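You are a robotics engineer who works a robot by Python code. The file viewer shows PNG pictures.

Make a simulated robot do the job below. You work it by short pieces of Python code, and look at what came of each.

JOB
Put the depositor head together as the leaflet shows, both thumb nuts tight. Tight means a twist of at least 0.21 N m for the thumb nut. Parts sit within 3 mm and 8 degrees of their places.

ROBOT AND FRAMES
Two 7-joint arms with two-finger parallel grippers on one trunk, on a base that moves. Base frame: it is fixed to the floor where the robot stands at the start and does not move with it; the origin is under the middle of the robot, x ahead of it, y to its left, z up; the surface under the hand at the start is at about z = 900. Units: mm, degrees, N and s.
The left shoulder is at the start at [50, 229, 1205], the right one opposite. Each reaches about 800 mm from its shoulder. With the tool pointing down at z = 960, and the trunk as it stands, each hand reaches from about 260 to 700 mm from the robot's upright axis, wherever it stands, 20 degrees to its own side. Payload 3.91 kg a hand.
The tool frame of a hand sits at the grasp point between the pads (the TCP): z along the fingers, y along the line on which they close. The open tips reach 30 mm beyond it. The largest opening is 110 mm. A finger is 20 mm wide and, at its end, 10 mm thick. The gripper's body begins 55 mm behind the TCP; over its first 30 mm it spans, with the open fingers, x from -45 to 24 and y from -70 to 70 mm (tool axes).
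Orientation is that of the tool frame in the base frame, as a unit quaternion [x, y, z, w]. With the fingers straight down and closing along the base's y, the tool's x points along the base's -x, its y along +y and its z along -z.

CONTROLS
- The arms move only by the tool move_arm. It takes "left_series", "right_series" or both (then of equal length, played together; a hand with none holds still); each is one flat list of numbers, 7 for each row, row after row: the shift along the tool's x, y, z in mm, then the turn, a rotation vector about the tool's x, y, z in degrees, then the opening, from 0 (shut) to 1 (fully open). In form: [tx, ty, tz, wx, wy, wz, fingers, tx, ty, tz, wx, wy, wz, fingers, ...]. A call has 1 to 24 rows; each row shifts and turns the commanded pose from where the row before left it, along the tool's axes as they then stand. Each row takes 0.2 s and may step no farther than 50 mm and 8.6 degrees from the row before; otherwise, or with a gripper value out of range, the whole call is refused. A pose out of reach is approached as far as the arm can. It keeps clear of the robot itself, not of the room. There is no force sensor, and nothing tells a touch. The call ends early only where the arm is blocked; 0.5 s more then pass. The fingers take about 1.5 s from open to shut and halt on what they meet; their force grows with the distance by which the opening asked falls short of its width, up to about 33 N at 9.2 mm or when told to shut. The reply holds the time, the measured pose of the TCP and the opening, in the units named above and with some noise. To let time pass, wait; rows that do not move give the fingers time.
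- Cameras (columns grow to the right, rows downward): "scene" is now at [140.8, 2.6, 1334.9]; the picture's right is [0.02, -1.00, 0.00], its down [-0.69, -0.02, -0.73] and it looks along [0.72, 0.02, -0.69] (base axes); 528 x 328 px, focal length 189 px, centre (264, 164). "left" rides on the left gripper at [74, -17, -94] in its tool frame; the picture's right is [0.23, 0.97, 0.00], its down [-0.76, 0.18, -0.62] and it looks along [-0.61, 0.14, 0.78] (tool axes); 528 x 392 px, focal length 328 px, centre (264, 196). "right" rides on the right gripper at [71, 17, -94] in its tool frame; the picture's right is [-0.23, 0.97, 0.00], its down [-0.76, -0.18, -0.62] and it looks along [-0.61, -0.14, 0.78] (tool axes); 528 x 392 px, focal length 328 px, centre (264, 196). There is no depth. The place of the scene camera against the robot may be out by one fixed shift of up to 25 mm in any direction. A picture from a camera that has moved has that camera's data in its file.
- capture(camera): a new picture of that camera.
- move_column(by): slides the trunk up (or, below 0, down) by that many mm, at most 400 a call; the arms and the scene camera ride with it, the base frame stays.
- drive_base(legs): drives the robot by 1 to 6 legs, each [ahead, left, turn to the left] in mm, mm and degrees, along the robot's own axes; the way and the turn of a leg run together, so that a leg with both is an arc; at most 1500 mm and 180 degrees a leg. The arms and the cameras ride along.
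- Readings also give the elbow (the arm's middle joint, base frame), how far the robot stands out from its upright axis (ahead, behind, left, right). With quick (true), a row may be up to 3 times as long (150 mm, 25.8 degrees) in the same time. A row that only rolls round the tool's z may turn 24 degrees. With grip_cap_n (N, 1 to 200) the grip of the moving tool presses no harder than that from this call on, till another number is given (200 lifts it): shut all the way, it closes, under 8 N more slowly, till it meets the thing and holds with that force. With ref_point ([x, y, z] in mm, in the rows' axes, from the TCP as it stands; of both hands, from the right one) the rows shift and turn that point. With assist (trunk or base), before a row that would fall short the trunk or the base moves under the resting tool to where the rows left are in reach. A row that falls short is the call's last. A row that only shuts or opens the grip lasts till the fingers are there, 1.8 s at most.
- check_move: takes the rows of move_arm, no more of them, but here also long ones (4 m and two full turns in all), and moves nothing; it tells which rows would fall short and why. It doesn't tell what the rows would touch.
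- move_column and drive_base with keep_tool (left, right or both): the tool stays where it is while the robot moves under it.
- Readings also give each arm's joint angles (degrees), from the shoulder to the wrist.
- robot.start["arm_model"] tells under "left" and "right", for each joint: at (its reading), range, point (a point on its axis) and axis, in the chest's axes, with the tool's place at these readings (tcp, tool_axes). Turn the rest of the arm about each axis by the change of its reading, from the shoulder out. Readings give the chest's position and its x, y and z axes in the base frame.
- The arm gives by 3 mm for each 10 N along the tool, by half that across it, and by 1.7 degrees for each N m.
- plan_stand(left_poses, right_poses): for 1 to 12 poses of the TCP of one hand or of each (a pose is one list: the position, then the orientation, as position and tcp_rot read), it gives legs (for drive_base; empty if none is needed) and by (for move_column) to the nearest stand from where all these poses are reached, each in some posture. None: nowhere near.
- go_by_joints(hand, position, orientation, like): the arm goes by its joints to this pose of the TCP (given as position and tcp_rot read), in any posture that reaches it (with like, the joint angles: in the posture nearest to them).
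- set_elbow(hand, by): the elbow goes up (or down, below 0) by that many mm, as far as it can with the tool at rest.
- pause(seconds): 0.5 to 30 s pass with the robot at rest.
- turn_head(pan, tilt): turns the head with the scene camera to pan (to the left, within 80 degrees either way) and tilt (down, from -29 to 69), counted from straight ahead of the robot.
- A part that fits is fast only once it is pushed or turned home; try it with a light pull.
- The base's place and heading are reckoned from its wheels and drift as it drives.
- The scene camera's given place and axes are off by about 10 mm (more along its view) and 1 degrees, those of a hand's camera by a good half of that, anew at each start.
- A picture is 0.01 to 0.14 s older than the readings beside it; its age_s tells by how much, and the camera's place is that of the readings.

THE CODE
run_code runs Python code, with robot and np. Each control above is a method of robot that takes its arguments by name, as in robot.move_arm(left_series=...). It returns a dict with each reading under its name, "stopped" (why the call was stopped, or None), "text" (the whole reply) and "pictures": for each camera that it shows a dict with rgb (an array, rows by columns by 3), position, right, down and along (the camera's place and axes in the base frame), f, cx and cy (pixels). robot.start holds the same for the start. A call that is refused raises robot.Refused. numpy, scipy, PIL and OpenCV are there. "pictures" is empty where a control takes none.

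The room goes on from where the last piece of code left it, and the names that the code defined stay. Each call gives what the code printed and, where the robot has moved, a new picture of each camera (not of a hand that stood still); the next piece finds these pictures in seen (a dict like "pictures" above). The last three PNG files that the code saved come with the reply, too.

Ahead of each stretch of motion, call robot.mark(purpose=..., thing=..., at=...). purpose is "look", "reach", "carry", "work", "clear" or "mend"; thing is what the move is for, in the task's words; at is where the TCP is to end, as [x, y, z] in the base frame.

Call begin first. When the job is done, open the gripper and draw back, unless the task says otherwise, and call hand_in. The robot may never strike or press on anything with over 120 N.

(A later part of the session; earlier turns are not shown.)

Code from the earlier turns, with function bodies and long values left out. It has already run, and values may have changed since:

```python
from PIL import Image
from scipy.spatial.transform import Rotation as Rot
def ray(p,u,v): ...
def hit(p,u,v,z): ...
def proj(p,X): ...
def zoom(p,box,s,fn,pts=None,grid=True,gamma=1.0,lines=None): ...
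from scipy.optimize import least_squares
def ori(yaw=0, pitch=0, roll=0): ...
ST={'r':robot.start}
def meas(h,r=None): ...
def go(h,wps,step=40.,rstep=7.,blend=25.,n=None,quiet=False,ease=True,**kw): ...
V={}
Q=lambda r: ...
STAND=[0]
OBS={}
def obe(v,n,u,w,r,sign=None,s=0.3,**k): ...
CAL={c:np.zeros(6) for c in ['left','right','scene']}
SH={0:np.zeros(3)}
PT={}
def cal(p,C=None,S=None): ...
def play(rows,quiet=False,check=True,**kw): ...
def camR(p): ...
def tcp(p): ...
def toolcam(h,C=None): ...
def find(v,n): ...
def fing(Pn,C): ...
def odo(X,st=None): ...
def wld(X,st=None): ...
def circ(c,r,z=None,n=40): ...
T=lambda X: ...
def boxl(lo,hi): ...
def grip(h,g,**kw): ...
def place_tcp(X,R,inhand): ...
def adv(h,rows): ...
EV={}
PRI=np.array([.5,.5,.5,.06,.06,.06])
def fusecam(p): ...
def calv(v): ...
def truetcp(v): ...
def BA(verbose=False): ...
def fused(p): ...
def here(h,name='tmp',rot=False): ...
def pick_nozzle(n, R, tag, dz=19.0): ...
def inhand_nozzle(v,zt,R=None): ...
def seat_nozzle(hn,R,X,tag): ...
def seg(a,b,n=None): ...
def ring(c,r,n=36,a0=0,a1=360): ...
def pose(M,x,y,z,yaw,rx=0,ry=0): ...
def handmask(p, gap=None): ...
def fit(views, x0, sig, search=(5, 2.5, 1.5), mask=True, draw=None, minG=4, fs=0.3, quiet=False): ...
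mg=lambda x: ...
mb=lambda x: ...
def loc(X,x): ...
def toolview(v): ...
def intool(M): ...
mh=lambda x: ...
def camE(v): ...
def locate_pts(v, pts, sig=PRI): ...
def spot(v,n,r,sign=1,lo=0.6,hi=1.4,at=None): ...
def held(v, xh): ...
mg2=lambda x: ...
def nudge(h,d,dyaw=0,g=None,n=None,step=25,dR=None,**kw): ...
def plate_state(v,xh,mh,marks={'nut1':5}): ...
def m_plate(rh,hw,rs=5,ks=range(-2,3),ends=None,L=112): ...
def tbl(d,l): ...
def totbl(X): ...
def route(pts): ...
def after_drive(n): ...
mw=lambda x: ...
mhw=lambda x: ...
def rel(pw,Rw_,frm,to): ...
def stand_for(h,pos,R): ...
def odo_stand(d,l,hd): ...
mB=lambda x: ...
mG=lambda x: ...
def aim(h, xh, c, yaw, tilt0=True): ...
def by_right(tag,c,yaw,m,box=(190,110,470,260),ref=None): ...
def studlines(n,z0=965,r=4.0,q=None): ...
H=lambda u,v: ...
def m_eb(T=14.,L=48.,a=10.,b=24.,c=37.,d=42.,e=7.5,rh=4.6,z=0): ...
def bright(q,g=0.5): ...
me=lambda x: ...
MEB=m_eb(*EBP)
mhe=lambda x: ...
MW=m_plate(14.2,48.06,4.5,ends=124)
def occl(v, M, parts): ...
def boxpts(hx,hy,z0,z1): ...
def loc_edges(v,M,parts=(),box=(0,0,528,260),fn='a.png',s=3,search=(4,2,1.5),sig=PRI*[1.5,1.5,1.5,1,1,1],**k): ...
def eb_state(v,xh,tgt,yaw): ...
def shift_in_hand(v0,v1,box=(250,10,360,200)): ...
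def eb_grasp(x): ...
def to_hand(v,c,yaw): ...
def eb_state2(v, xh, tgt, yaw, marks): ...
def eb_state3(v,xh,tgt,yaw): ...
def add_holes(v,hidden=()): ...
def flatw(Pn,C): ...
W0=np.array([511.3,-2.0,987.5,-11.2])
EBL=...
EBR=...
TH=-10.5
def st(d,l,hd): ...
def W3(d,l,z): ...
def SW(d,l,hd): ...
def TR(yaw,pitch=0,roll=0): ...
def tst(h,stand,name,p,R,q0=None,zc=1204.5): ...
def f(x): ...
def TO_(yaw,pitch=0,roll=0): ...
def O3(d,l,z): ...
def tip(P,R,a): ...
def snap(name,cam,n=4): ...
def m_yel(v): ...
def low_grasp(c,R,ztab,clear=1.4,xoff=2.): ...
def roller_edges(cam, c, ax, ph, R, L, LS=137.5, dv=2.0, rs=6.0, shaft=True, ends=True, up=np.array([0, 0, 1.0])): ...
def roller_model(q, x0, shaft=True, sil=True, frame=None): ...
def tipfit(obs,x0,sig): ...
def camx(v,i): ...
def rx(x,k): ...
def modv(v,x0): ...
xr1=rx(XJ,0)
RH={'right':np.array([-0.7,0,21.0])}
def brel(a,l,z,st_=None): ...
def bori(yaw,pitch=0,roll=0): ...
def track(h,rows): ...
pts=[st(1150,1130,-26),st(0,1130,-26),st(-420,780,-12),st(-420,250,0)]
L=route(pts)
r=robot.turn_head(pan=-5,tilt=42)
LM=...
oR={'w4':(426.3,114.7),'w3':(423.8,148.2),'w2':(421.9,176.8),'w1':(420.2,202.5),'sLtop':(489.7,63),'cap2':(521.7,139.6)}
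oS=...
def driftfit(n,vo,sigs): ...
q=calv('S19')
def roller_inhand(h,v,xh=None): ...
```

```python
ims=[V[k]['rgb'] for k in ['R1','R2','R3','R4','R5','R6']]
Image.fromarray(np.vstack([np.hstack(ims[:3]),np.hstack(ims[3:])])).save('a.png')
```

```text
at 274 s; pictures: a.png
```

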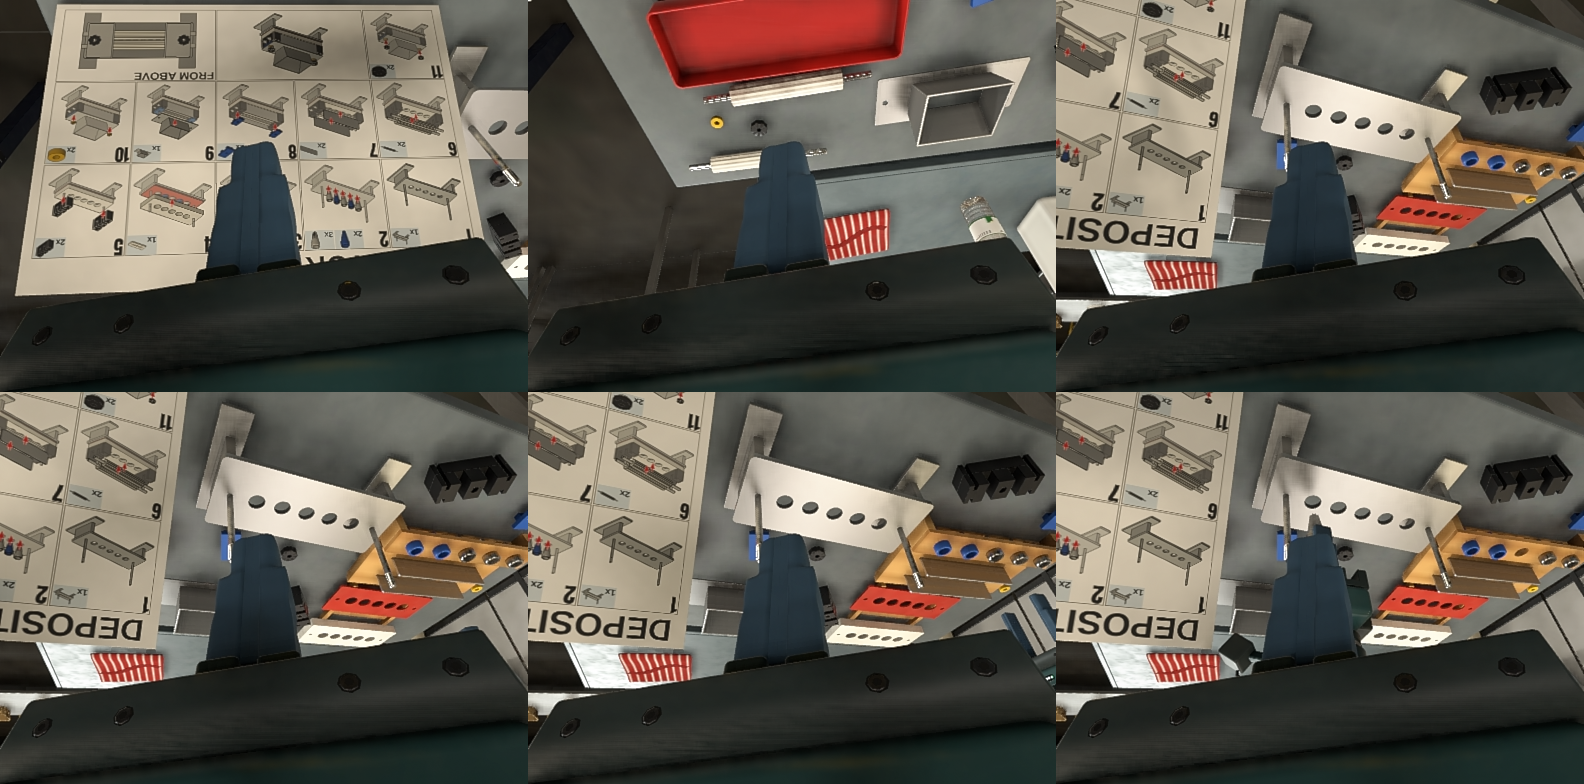

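```python
im=Image.fromarray(V['R1']['rgb']).rotate(180)
im.crop((60,220,300,392)).resize((1320,946),Image.LANCZOS).save('a.png')
im.crop((260,220,500,392)).resize((1320,946),Image.LANCZOS).save('b.png')
```

```text
at 274 s; pictures: a.png, b.png
```

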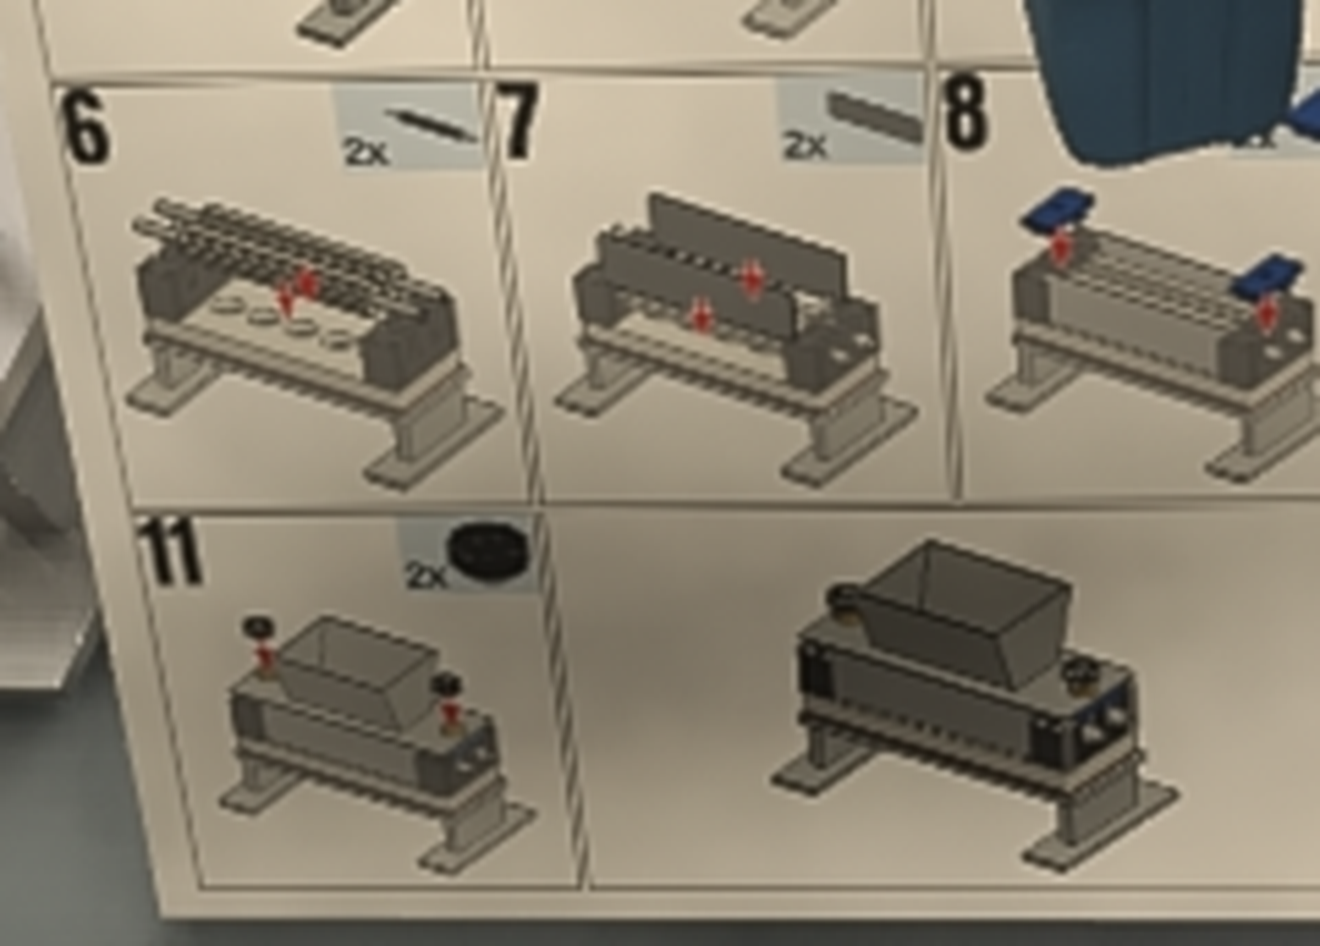

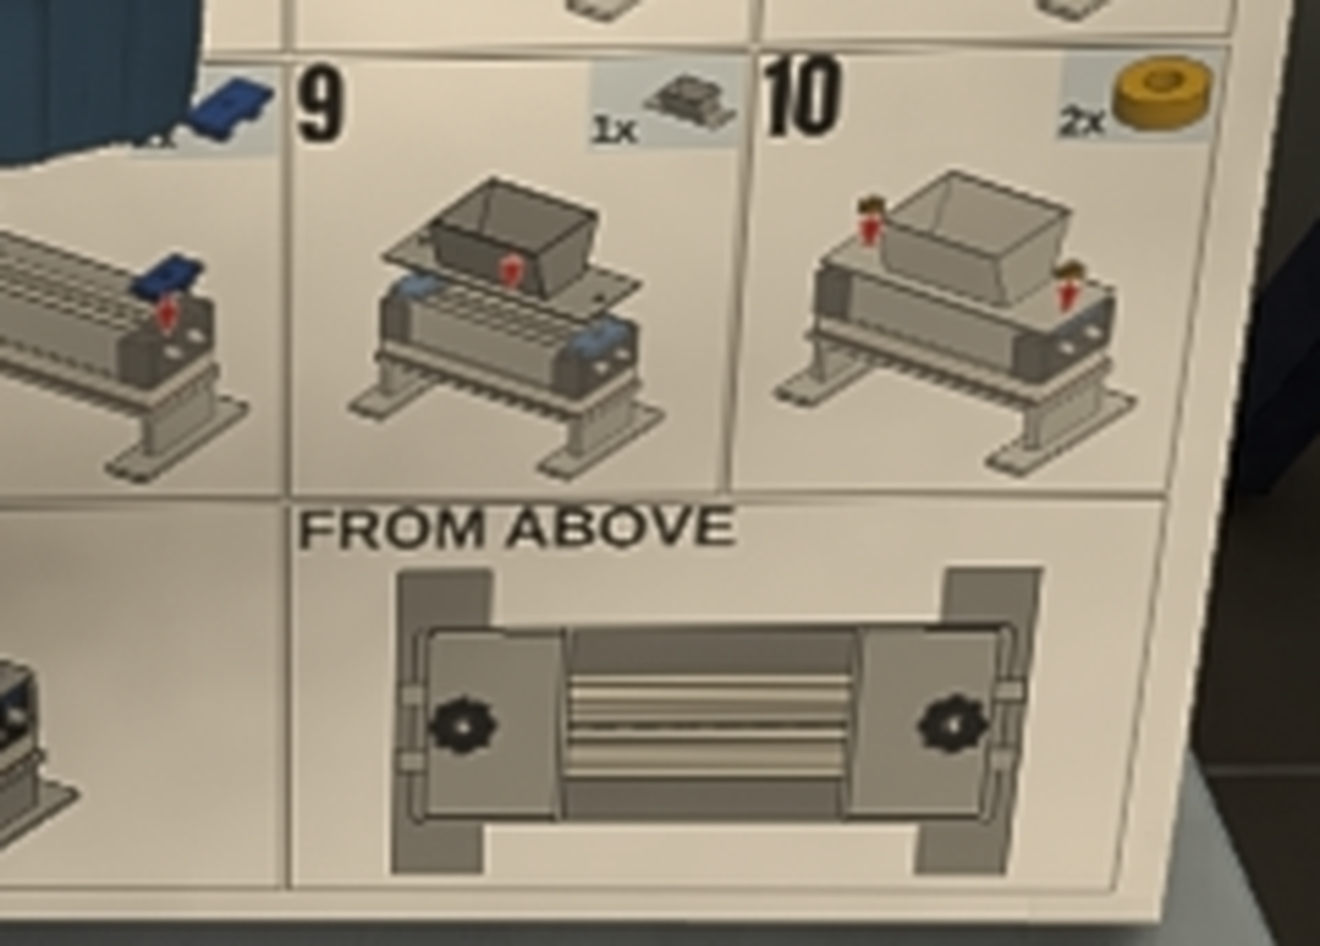

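```python
qR=ST['r']['right_joint angles']; qL=ST['r']['left_joint angles']
for stand in [(-312,70,0)]:
    tst('right',stand,'far roller',W3(172,34,1036),TR(-90))
    tst('left',stand,'near roller',W3(122,34,1033),TR(90,0,-45))
    tst('left',stand,'sp2 pick',W3(297,374,970),TR(94))
    tst('left',stand,'sp2 lift',W3(297,374,1060),TR(94))
    tst('left',stand,'sp far',W3(196,34,1050),TR(90))
    tst('left',stand,'sp far hi',W3(196,34,1120),TR(90))
    tst('left',stand,'sp near',W3(114,34,1050),TR(90))
    tst('left',stand,'cap1',W3(90,446,940),TR(0))
    tst('left',stand,'cap1 place',W3(155,142,1065),TR(0))
    tst('left',stand,'cap2',W3(294,-33,940),TR(0))
    tst('left',stand,'yel1',W3(310,568,932),TR(30,12))
```

```text
right far roller e=   0.0 [102, 17, -102, 85, -78, 82, -24] elbow [35.0, -231.0] 1262
left  near roller e=   0.0 [103, 6, -108, 114, -127, 86, 25] elbow [42.0, 312.0] 1269
left  sp2 pick   e=   0.0 [88, 33, -96, 52, -87, 83, -67] elbow [8.0, 451.0] 1194
left  sp2 lift   e=   0.0 [99, 33, -101, 52, -80, 90, -68] elbow [6.0, 450.0] 1245
left  sp far     e=   0.0 [101, 2, -101, 67, -76, 85, -27] elbow [43.0, 292.0] 1261
left  sp far hi  e=   0.0 [110, 1, -101, 64, -68, 90, -30] elbow [32.0, 286.0] 1305
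left  sp near    e=   0.0 [105, 8, -101, 90, -75, 81, -11] elbow [38.0, 322.0] 1281
left  cap1       e=   0.0 [75, 75, -86, 109, -97, 81, -146] elbow [-167.0, 594.0] 1180
left  cap1 place e=   0.0 [102, 25, -97, 93, -79, 88, -113] elbow [22.0, 411.0] 1263
left  cap2       e=  30.6 [82, -23, -90, 15, -95, 78, -142] elbow [13.0, 159.0] 1166
left  yel1       e=   0.0 [80, 40, -89, 30, -94, 70, -158] elbow [-14.0, 481.0] 1163
at 274 s; pictures: none, as the robot has not moved
```

```python
robot.mark(purpose='carry',thing='white fluted roller',at=[float(v) for v in O3(172,34,1036)])
pts=[st(-311,68,0)]
r=robot.drive_base(legs=route(pts)); ST['r']=r; print(r['stopped'],r['robot x, y, heading'],pts[-1]); after_drive(10)
snap('S20','scene',6); snap('L70','left'); snap('R59','right',6)
zoom(cal('R59'),(0,0,528,290),2.4,'a.png',pts=[PT[k] for k in LM if k not in('cap1','yel1')])
zoom(cal('S20'),(60,80,400,230),3.8,'b.png',pts=[PT[k] for k in LM])
```

```text
None [60.1, 187.5, -14.6] (np.float64(55.40860722899242), np.float64(194.58340119550024), np.float64(-14.270897492694841))
at 277 s; pictures: scene, right, left, a.png, b.png
```

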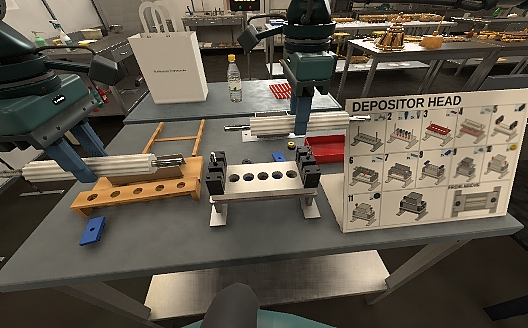

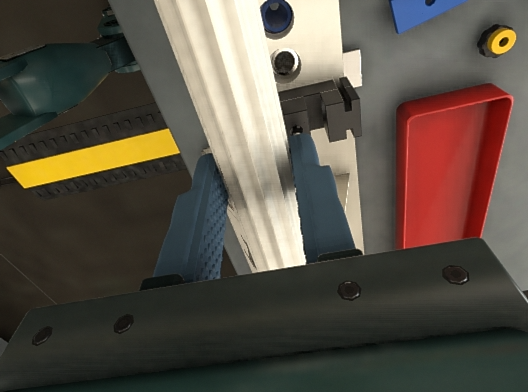

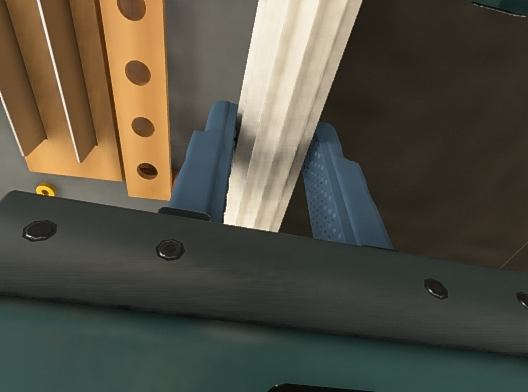

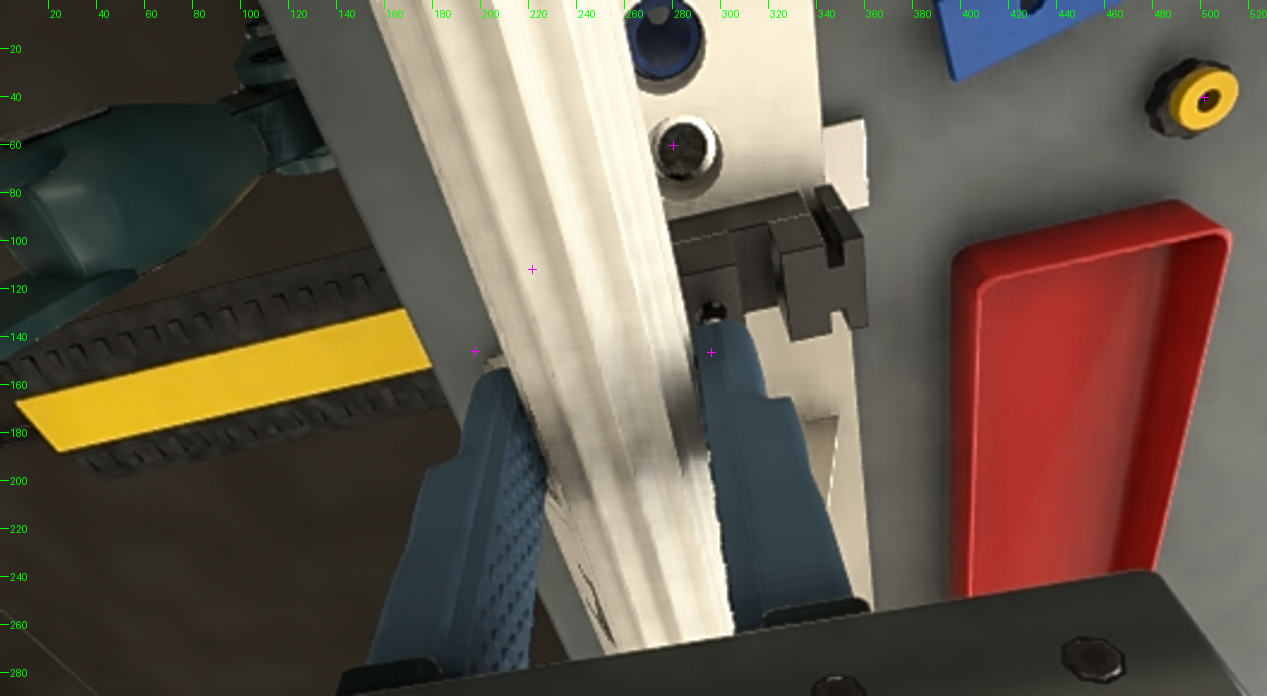

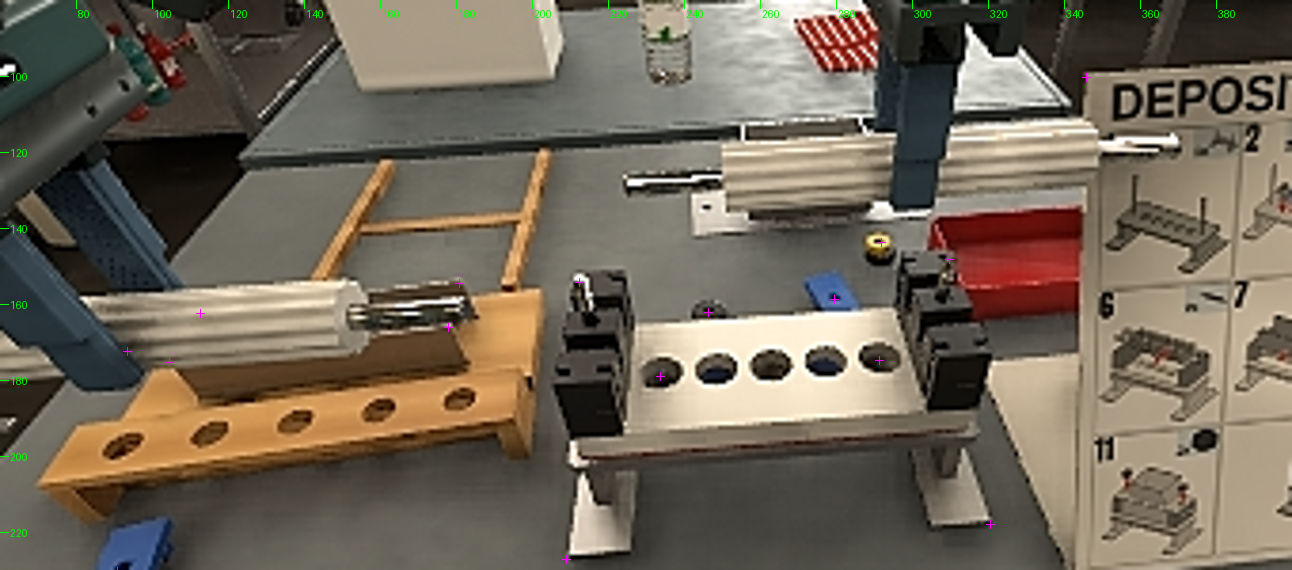

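```python
def obox(P,lo,hi,R=None):
    # an oriented box: pose (x,y,z,yaw) or centre with rotation R
    R=Rot.from_euler('z',P[3],degrees=True) if R is None else R
    return ('b',np.array(P[:3],float),R,np.array(lo,float),np.array(hi,float))
def ocyl(c,ax,r,L): return ('c',np.array(c,float),np.array(ax,float)/np.linalg.norm(ax),r,L)
def visible(q,M,occ,margin=1.2):
    X=M[:,0]; o=q['position']; ok=np.ones(len(X),bool); D=X-o; n=np.linalg.norm(D,axis=1)
    for ob_ in occ:
        if ob_[0]=='b':
            _,c,R,lo,hi=ob_; o_=R.inv().apply(o-c); d=R.inv().apply(D); d[np.abs(d)<1e-9]=1e-9
            for grow,back in ((-0.25,0.0),(margin,12.0)):
                t0=(lo-grow-o_)/d; t1=(hi+grow-o_)/d; a=np.minimum(t0,t1).max(1); b=np.maximum(t0,t1).min(1)
                if grow>0:
                    own=np.all((o_+d>lo-2)&(o_+d<hi+2),axis=1); ok&=~((a<b)&(a<1-back/n)&(b>0)&~own)
                else: ok&=~((a<b)&(a<1)&(b>0))
        else:
            _,c,ax,r,L=ob_; ts=np.linspace(0,1,160)[None,:,None]; P=o+D[:,None]*ts-c; s=P@ax; rad=np.linalg.norm(P-s[...,None]*ax,axis=2)
            ok&=~((np.abs(s)<L+margin)&(rad<r+margin)).any(1)
    return ok
def eb_occ(P): return [obox(P,[a,-15.8,-46],[b,15.8,0]) for a,b in((-50.2,-24.2),(-10.7,10.7),(24.2,50.2))]+[obox(P,[-50.2,-15.8,-46],[50.2,15.8,-26])]
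def stud_occ(): return [ocyl([*PT[k][:2],1045],[0,0,1],4,23.5) for k in('sLtop','sRtop')]
def hand_roller_occ(h,v):
    p,R=truetcp(v); c=p+R.apply(RH[h]); ax=R.apply([1,0,0]); return [ocyl(c,ax,16.5,90.3),ocyl(c,ax,6,137)]
MEBV=np.concatenate([seg([x,y,0],[x,y,-46],10) for x in(-50.2,50.2) for y in(-15.8,15.8)]+[seg([x,y,0],[x,y,-24],6) for x in(-24.2,-10.7,10.7,24.2) for y in(-15.8,15.8)])
MEBB=np.concatenate([seg([-37,y,0],[37,y,0],20) for y in(-15.8,15.8)])
MEBT=MEB[np.hypot(MEB[:,0,0],MEB[:,0,1])>6]
def eb_model(P,z0=987.5): return np.concatenate([pose(MEBT,*P),pose(MEBV,*P),pose(MEBB,P[0],P[1],z0,P[3])])
MWp=pose(MW,*W0)
def asm_view(v,i,occ_extra=()):
    q=calv(v); occ=eb_occ(EBL)+eb_occ(EBR)+stud_occ()+list(occ_extra)
    full=lambda x:np.concatenate([MWp,eb_model(x[0:4]),eb_model(x[4:8])])
    ok=visible(q,full(np.r_[EBL,EBR]),occ)
    return camx(v,i),lambda x:full(x)[ok]
driftfit(10,{'R59':{'w1':(285,64.5),'cap2':(430.5,1),'yelR':(503.5,42)},'S20':{'w5':(234.2,177.9),'w4':(248.5,177),'w3':(262.8,176),'w2':(277.2,175),'w1':(291.5,174),'fLl':(209.7,226.5),'fRr':(320.7,217.2),'nut1':(246.5,161.7),'cap2':(279.8,158),'yelR':(291.4,143.3)}},(0.7,0.5))
```

```text
[ 16.84 -43.27   3.61  -0.01   0.1   -0.28   0.01   0.01   0.01   1.56   0.25   0.22  -0.01   0.19  -0.02] 
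res [-0.6  0.9  0.4 -3.2  0.3  2.6 -0.   0.2 -0.6  0.2  0.2  0.2 -0.2  0.5  0.4  0.2  0.6  0.1  0.5  0.1  0.2  0.1 -0.3 -0.3 -0.2 -0.6 -0.4 -0.2 -0.8
  0.4  0.6 -0.1  0.8  0.1  0.1 -0.   0.6 -0.1]
stand [-306.9   67.7] -0.48874933601953074
at 277 s; pictures: none, as the robot has not moved
```

```python
EBL=np.array(EBL,float); EBR=np.array(EBR,float)
vs=['R58','R59']
X0=np.r_[EBL,EBR,EV['R58'],EV['R59']]; SG=np.r_[1,1,1,1,1,1,1,1,np.tile(PRI*[3,3,2,1.5,1.5,1.5],2)]
views=[asm_view(v,8+6*i,hand_roller_occ('right',v)) for i,v in enumerate(vs)]
XJ=fit(views,X0,SG,search=(4,2.5,1.5),minG=3,draw={0:((350,0,528,250),4.5,'a.png',0.7),1:((255,0,375,150),7,'b.png',0.7)})
Ra=Rot.from_euler('z',W0[3],degrees=True)
def asm(X): return Ra.inv().apply(np.asarray(X)[...,:3]-[W0[0],W0[1],0])
def AW(x,y,z): return Ra.apply([x,y,z])+[W0[0],W0[1],0]
print(asm(XJ[:3]),asm(XJ[4:7]),asm(EBL),asm(EBR),asm(PT['sLtop']),asm(PT['sRtop']))
```

```text
fit [ 532.74  103.9  1035.32  -11.39  490.36 -107.88 1035.7   -11.18    0.09   -0.71   -0.59   -0.01   -0.03    0.07    0.29   -1.     -0.89   -0.05
    0.03   -0.04] +- [0.13 0.12 0.28 0.13 0.11 0.15 0.33 0.19 0.33 0.44 0.29 0.06 0.06 0.06 0.42 0.47 0.51 0.08 0.08 0.08] [(501, 0.17), (152, 0.23)]
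[   0.5  108.  1035.3] [   0.  -107.9 1035.7] [   0.3  108.  1035.2] [   1.1 -108.6 1033.9] [   0.5  108.3 1068.4] [   0.2 -106.8 1068.5]
at 277 s; pictures: a.png, b.png
```

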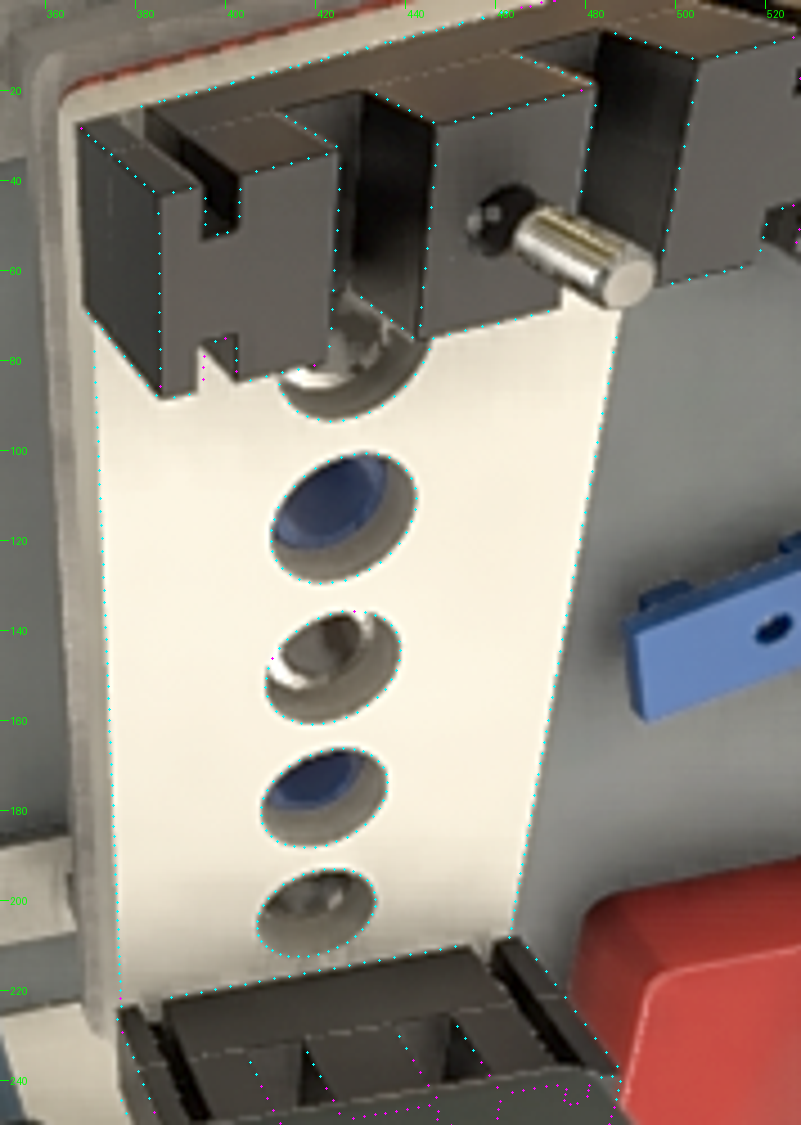

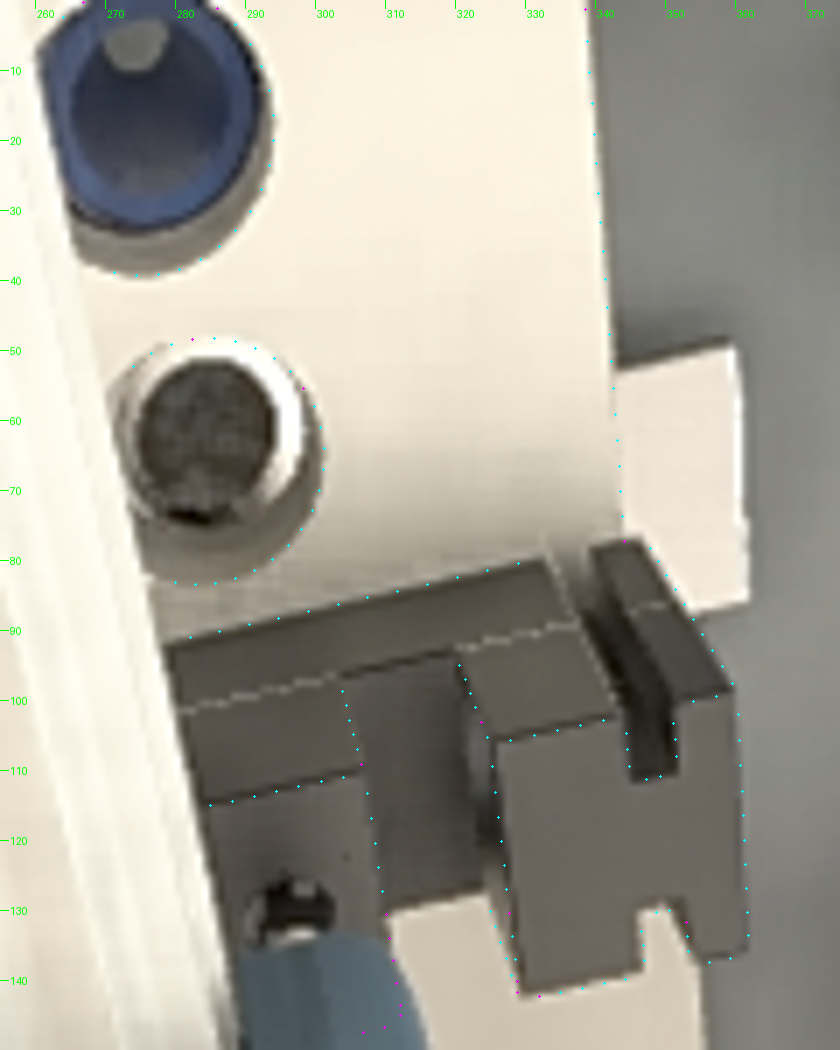

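```python
EBL=XJ[:4].copy(); EBR=XJ[4:8].copy(); EV['R58']=XJ[8:14].copy(); EV['R59']=XJ[14:20].copy()
def hit_plane(q,u,v,P0,nrm):
    d=ray(q,u,v); return q['position']+d*((P0-q['position'])@nrm)/(d@nrm)
ny=Ra.apply([0,1,0])
print('notch bottom',[asm(hit_plane(calv('R59'),u,v,AW(0,-92.1,0),ny)) for u,v in[(304,96.3),(319.5,92.8)]],[asm(hit_plane(calv('R58'),u,v,AW(0,123.8,0),ny)) for u,v in[(411,25),(430,20.5)]])
def eb_occ(P): return [obox(P,[a,-15.8,-48],[b,15.8,0]) for a,b in((-50.2,-24.2),(-10.7,10.7),(24.2,50.2))]+[obox(P,[-50.2,-15.8,-48],[50.2,15.8,-28])]
# shaft radius from R36
q=cal('R36',{**CAL,'right':CAL['right']+EV['R36']}); c=xr1[:3]; ax=Rot.from_euler('z',xr1[3],degrees=True).apply([0,1,0])
for u,v in[(460,97.5),(490,62),(480,121.5),(510,89.5)]:
    d=ray(q,u,v); n=np.cross(d,ax); n/=np.linalg.norm(n); print(round((c-q['position'])@n,2),end=' ')
```

```text
notch bottom [array([  11.3,  -92.1, 1008.8]), array([  24. ,  -92.1, 1008.7])] [array([ -24. ,  123.8, 1009.1]), array([ -11.3,  123.8, 1010. ])]
-6.13 -5.72 5.26 5.36
at 277 s; pictures: none, as the robot has not moved
```

```python
YA=W0[3]
def Rasm(yaw,pitch=0,roll=0): return ori(yaw+YA-0.06-SH[STAND[0]][2],pitch,roll)
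RH['right']=np.array([-0.4,0,20.9]); RH['left']=np.array([-1.1,0,23.2])
Rr=Rasm(-90)
def rpos(h,R,x,y,z): return odo(AW(x,y,z))-R.apply(RH[h])
robot.mark(purpose='carry',thing='white fluted roller',at=[float(v) for v in rpos('right',Rr,17.8,0,1014.7)])
here('right','tmp',rot=True)
go('right',[(rpos('right',Rr,17.8,0,1110),Rr,0),(rpos('right',Rr,17.8,0,1063),Rr,0)],step=25,blend=20)
def locate(v,h,draw=((140,0,528,260),3,'a.png',0.7),extra=(),edges=None,sig=PRI*[2,2,2,1.5,1.5,1.5],search=(4,2.5,1.5)):
    occ=eb_occ(EBL)+eb_occ(EBR)+stud_occ()+list(extra)
    M=np.concatenate([MWp,eb_model(EBL),eb_model(EBR)]+([edges] if edges is not None else []))
    M=M[visible(cal(v),M,occ)]
    EV[v]=fit([(camE(v),lambda x:M)],np.zeros(6),sig,search=search,minG=3,draw={0:draw} if draw else None)
def roller_now(v,h):
    p,R=truetcp(v); c=p+R.apply(RH[h]); ax=Ra.inv().apply(R.apply([1,0,0])); ax*=np.sign(ax[1])
    print('roller asm',asm(c).round(2),'ends at +-108: dx',round(ax[0]*108,2),'dz',round(ax[2]*108,2)); return asm(c),ax
here('right','R60',rot=True); locate('R60','right',extra=hand_roller_occ('right','R60')); c,ax=roller_now('R60','right')
snap('S21','scene',8); zoom(cal('S21'),(190,125,340,215),8,'b.png')
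```

```text
right at [ 515.6   37.9 1084.1] err [ 0.8 -0.2  0.2] rot err [-0.1  0.2  0.2] gap 32.1 J [108.2, 15.8, -102.4, 84.3, -71.7, 85.0, -24.2] elb [312.7, -182.9, 1294.4] t 278.5
fit [ 0.7  -0.77 -0.08  0.07  0.11 -0.09] +- [0.32 0.48 0.36 0.08 0.08 0.06] [(74, 0.14)]
roller asm [  19.5    0.7 1062.6] ends at +-108: dx -0.71 dz -0.3
at 279 s; pictures: scene, right, a.png, b.png
```

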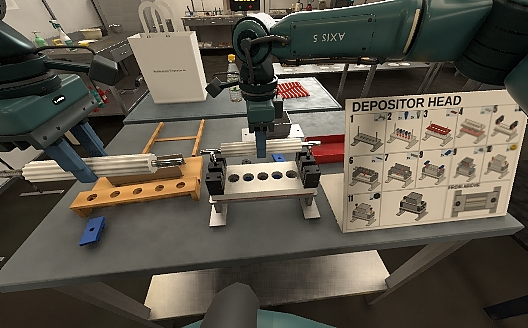

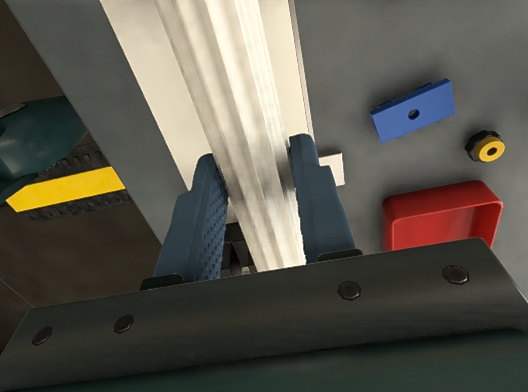

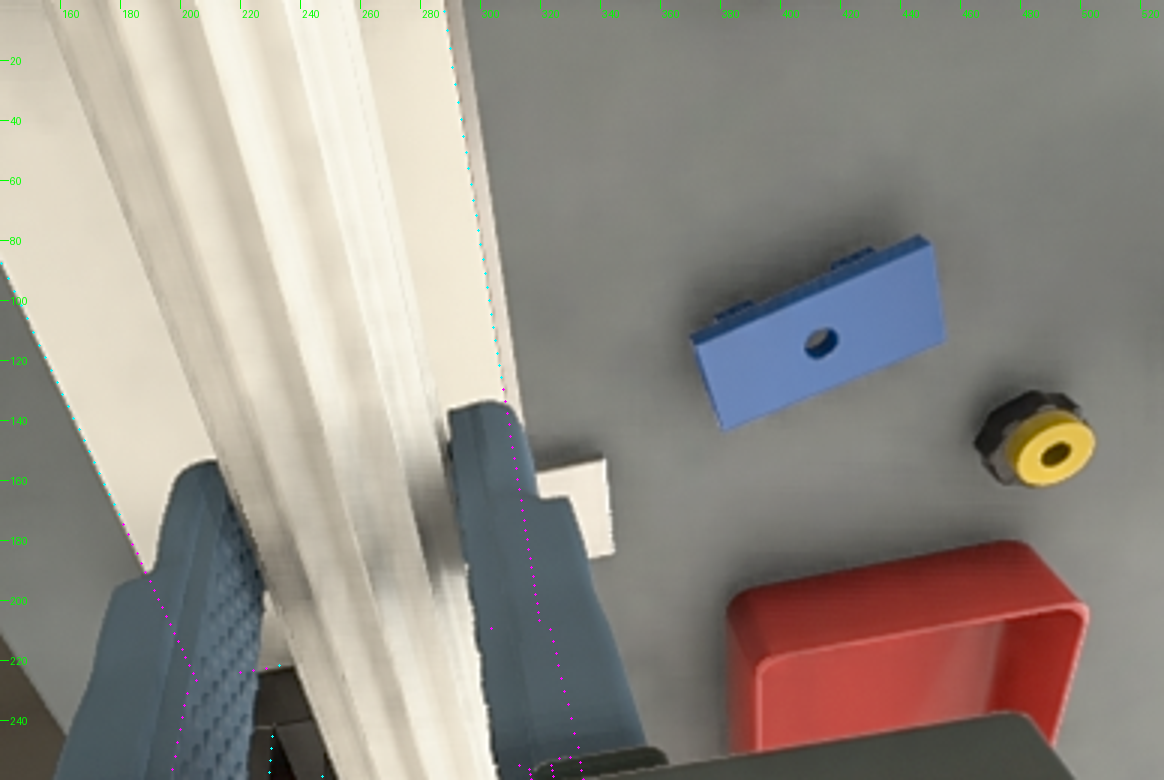

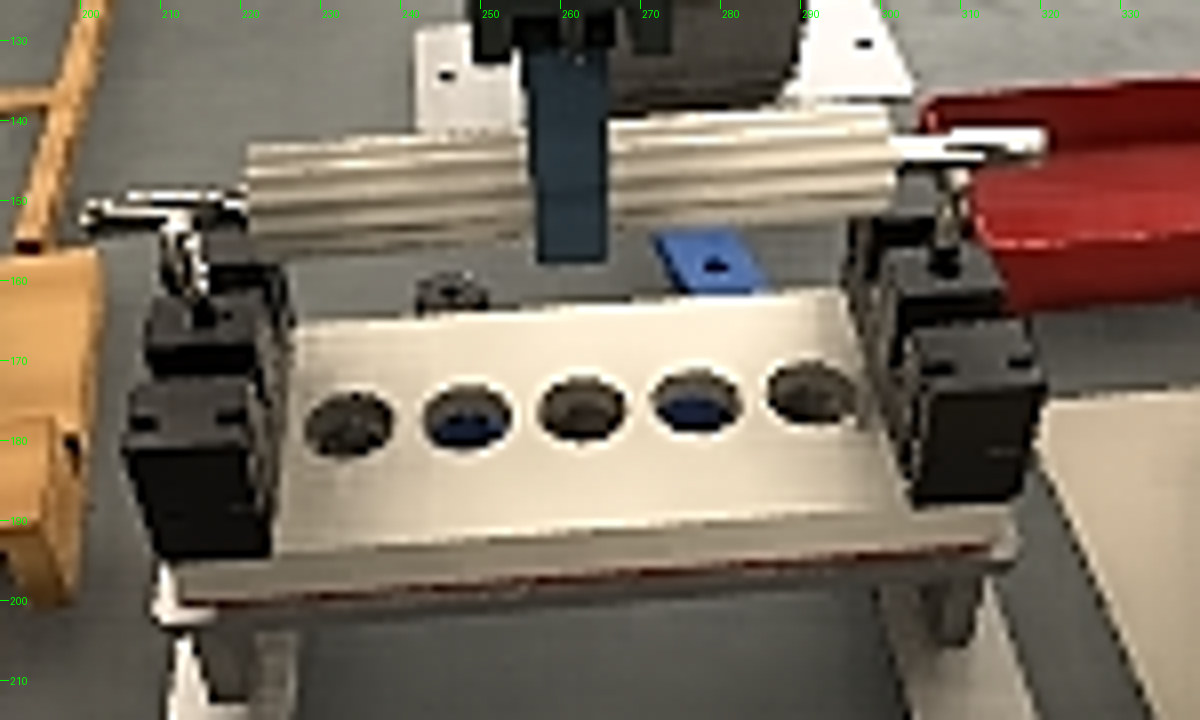

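```python
def scene_roller(v,hv,h,draw=((190,125,340,215),8,'a.png'),extra=()):
    p,R=truetcp(hv); c=p+R.apply(RH[h]); ax=R.apply([1,0,0]); ax*=np.sign(ax[1]); yaw=np.degrees(np.arctan2(-ax[0],ax[1]))
    x0=np.r_[c,yaw,0,16.45,90.25,137.2,np.degrees(np.arcsin(ax[2]))]
    EV[v]=EV.get(v,EV['S20']); q=calv(v)
    hand=[obox(p,[-11,s*16-11*(s<0),-55],[11,s*16+11*(s>0),30],R) for s in(-1,1)]+[obox(p,[-45,-60,-150],[24,60,-55],R)]
    occ=eb_occ(EBL)+eb_occ(EBR)+stud_occ()+hand+list(extra)
    M=np.concatenate([MWp,eb_model(EBL),eb_model(EBR)]); M=M[visible(q,M,occ+[ocyl(c,ax,16.5,90.3),ocyl(c,ax,6,137)],margin=3)]
    rm=roller_model(q,x0); ok=visible(q,rm(x0),occ,margin=3)
    X=fit([(camx(v,9),lambda x:np.concatenate([M,rm(x[:9])[ok]]))],np.r_[x0,EV[v]],np.r_[.7,4,.7,.3,.1,.1,.3,.5,.3,3,3,3,.3,.3,.3],search=(2,1.5,1.2),draw={0:draw},quiet=True)
    EV[v]=X[9:].copy(); print('scene: roller asm',asm(X[:3]).round(2),'yaw',round(X[3]-YA,2),'tilt',round(X[8],2),'L',X[6].round(2))
scene_roller('S21','R60','right')
# hand view, with cap and spacer as further marks
for v,k,u,w,r_ in [('R58','cap2',521.7,139.6,5),('R60','cap2',413.6,114,6),('R59','yelR',503.5,42,5),('R60','yelR',491.8,151,5)]: obe(v,k,u,w,r_)
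for k,vv in(('cap2',('R58','R60')),('yelR',('R59','R60'))):
    print(k,[asm(hit(calv(v),*OBS[(v,k)][:2],PT[k][2])).round(1) for v in vv],asm(PT[k]).round(1))
```

```text
scene: roller asm [  19.3   -0.4 1062.3] yaw 0.52 tilt -0.42 L 90.38
R58 cap2 [522.09, 139.97] [4.6, 2.46] 0.15
R60 cap2 [413.73, 114.39] [6.1, 4.44] 0.09
R59 yelR [503.83, 42.01] [5.84, 3.54] 0.09
R60 yelR [491.99, 151.58] [5.6, 3.26] 0.09
cap2 [array([142.9, -64.6, 919.8]), array([143.2, -65.2, 919.8])] [142.5 -65.1 919.8]
yelR [array([ 213.9, -117.2,  925.1]), array([ 214.6, -117.1,  925.1])] [ 213.8 -120.   925.1]
at 279 s; pictures: a.png
```

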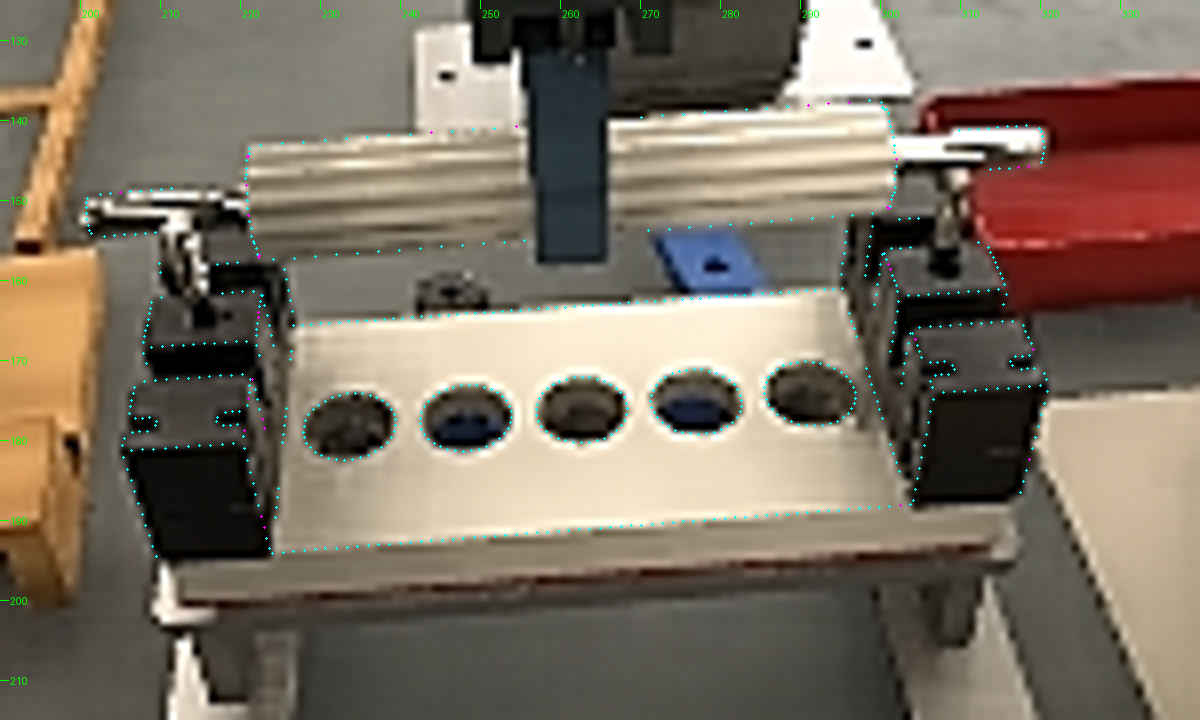

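```python
def anudge(h,d,dyaw=0,tilt=0,**k):
    # shift along the assembly's axes; tilt about its depth axis
    dR=Rot.from_rotvec(Rot.from_euler('z',YA-SH[STAND[0]][2],degrees=True).apply([tilt,0,0]),degrees=True) if tilt else None
    return nudge(h,Ra.apply(d),dyaw,dR=dR,**k)
def lean(): 
    z=np.array(ST['r']['chest axes'][2]); return (np.round(z[:2]*1e3,1).tolist(),ST['r']['chest position'][2])
anudge('right',[-1.6,-0.2,-17],dyaw=-0.55,tilt=0.25,n=6)
here('right','R61',rot=True); locate('R61','right',extra=hand_roller_occ('right','R61'),draw=None); c,ax=roller_now('R61','right')
snap('S22','scene',8); scene_roller('S22','R61','right'); print(lean())
```

```text
fit [-1.06 -0.62  0.39  0.02  0.01 -0.05] +- [0.35 0.42 0.97 0.08 0.08 0.08] [(30, 0.09)]
roller asm [  14.2    0.3 1045.7] ends at +-108: dx 1.32 dz 0.82
scene: roller asm [  15.3   -0.3 1046.8] yaw -0.45 tilt 0.14 L 90.26
([0.6, 0.0], 1203.5)
at 281 s; pictures: scene, right, a.png
```

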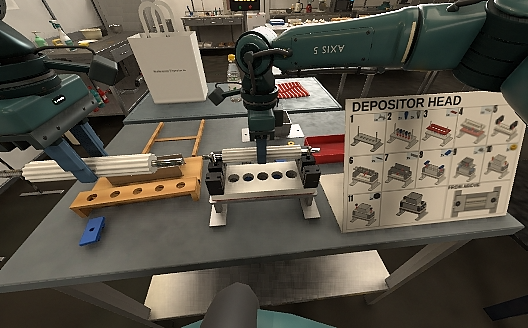

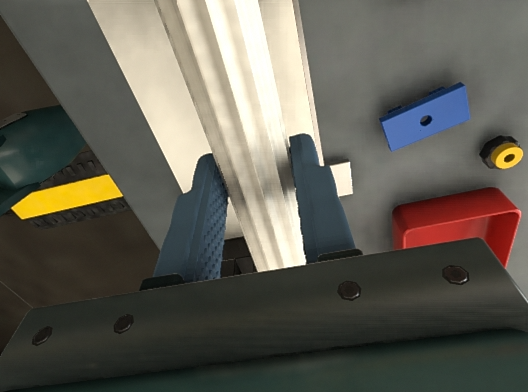

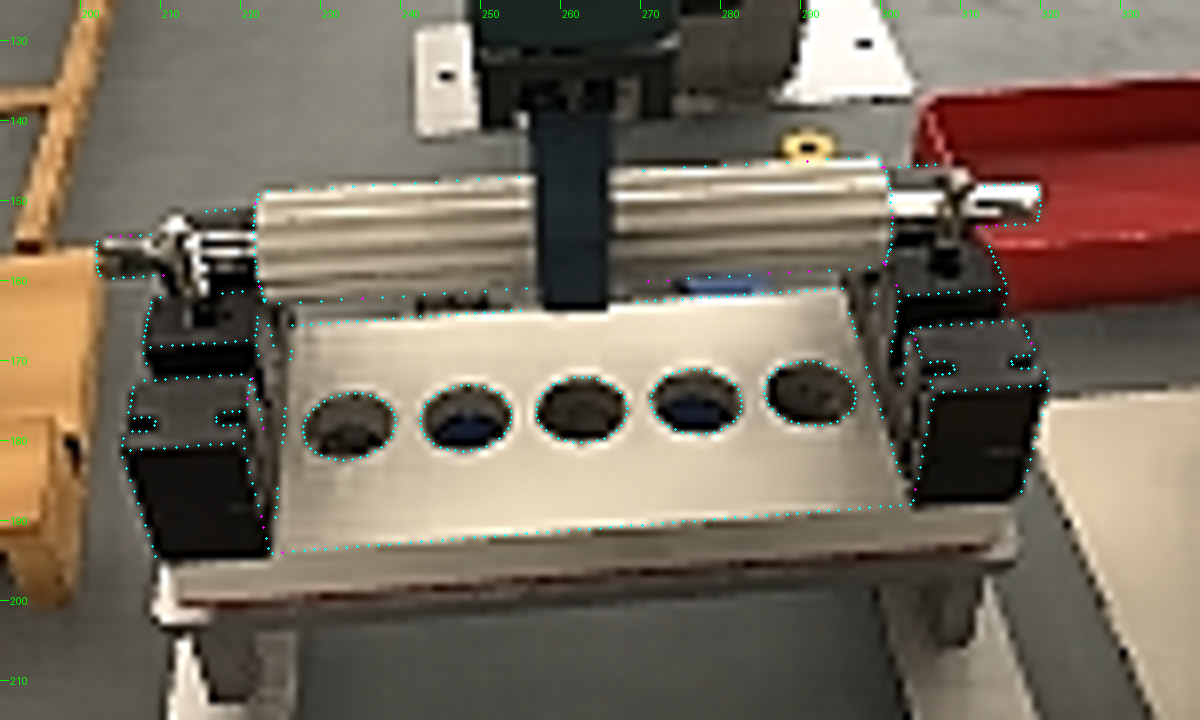

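```python
PT['cap2']=AW(143,-64.9,919.8); PT['yelR']=AW(214.2,-117.2,925.1)
def locate(v,h,draw=((80,0,528,270),2.8,'a.png',0.7),extra=(),edges=None,sig=PRI*[2,2,2,1.5,1.5,1.5],search=(6,3,1.5)):
    occ=eb_occ(EBL)+eb_occ(EBR)+stud_occ()+list(extra)
    M=np.concatenate([MWp,eb_model(EBL),eb_model(EBR)]+([edges] if edges is not None else []))
    M=M[visible(cal(v),M,occ)]
    EV[v]=fit([(camE(v),lambda x:M)],np.zeros(6),sig,search=search,minG=3,draw={0:draw} if draw else None)
MK=np.concatenate([ring(PT['cap2'],4.5,16),ring(PT['yelR'],4.45,12),ring(PT['yelR'],10.9,20)])
for v in ('R60','R61'):
    locate(v,'right',extra=hand_roller_occ('right',v),edges=MK,draw=((80,0,528,270),2.8,v+'.png',0.7)); roller_now(v,'right')
```

```text
fit [ 0.86 -0.78  0.07  0.08  0.06 -0.08] +- [0.17 0.36 0.21 0.08 0.04 0.04] [(124, 0.18)]
roller asm [  19.5    0.6 1062.5] ends at +-108: dx -0.64 dz -0.27
fit [ 1.98 -0.42  0.04  0.05  0.06 -0.06] +- [0.16 0.35 0.21 0.08 0.03 0.05] [(109, 0.13)]
roller asm [  17.4   -0.3 1046. ] ends at +-108: dx 1.24 dz 0.86
at 281 s; pictures: R60.png, R61.png
```

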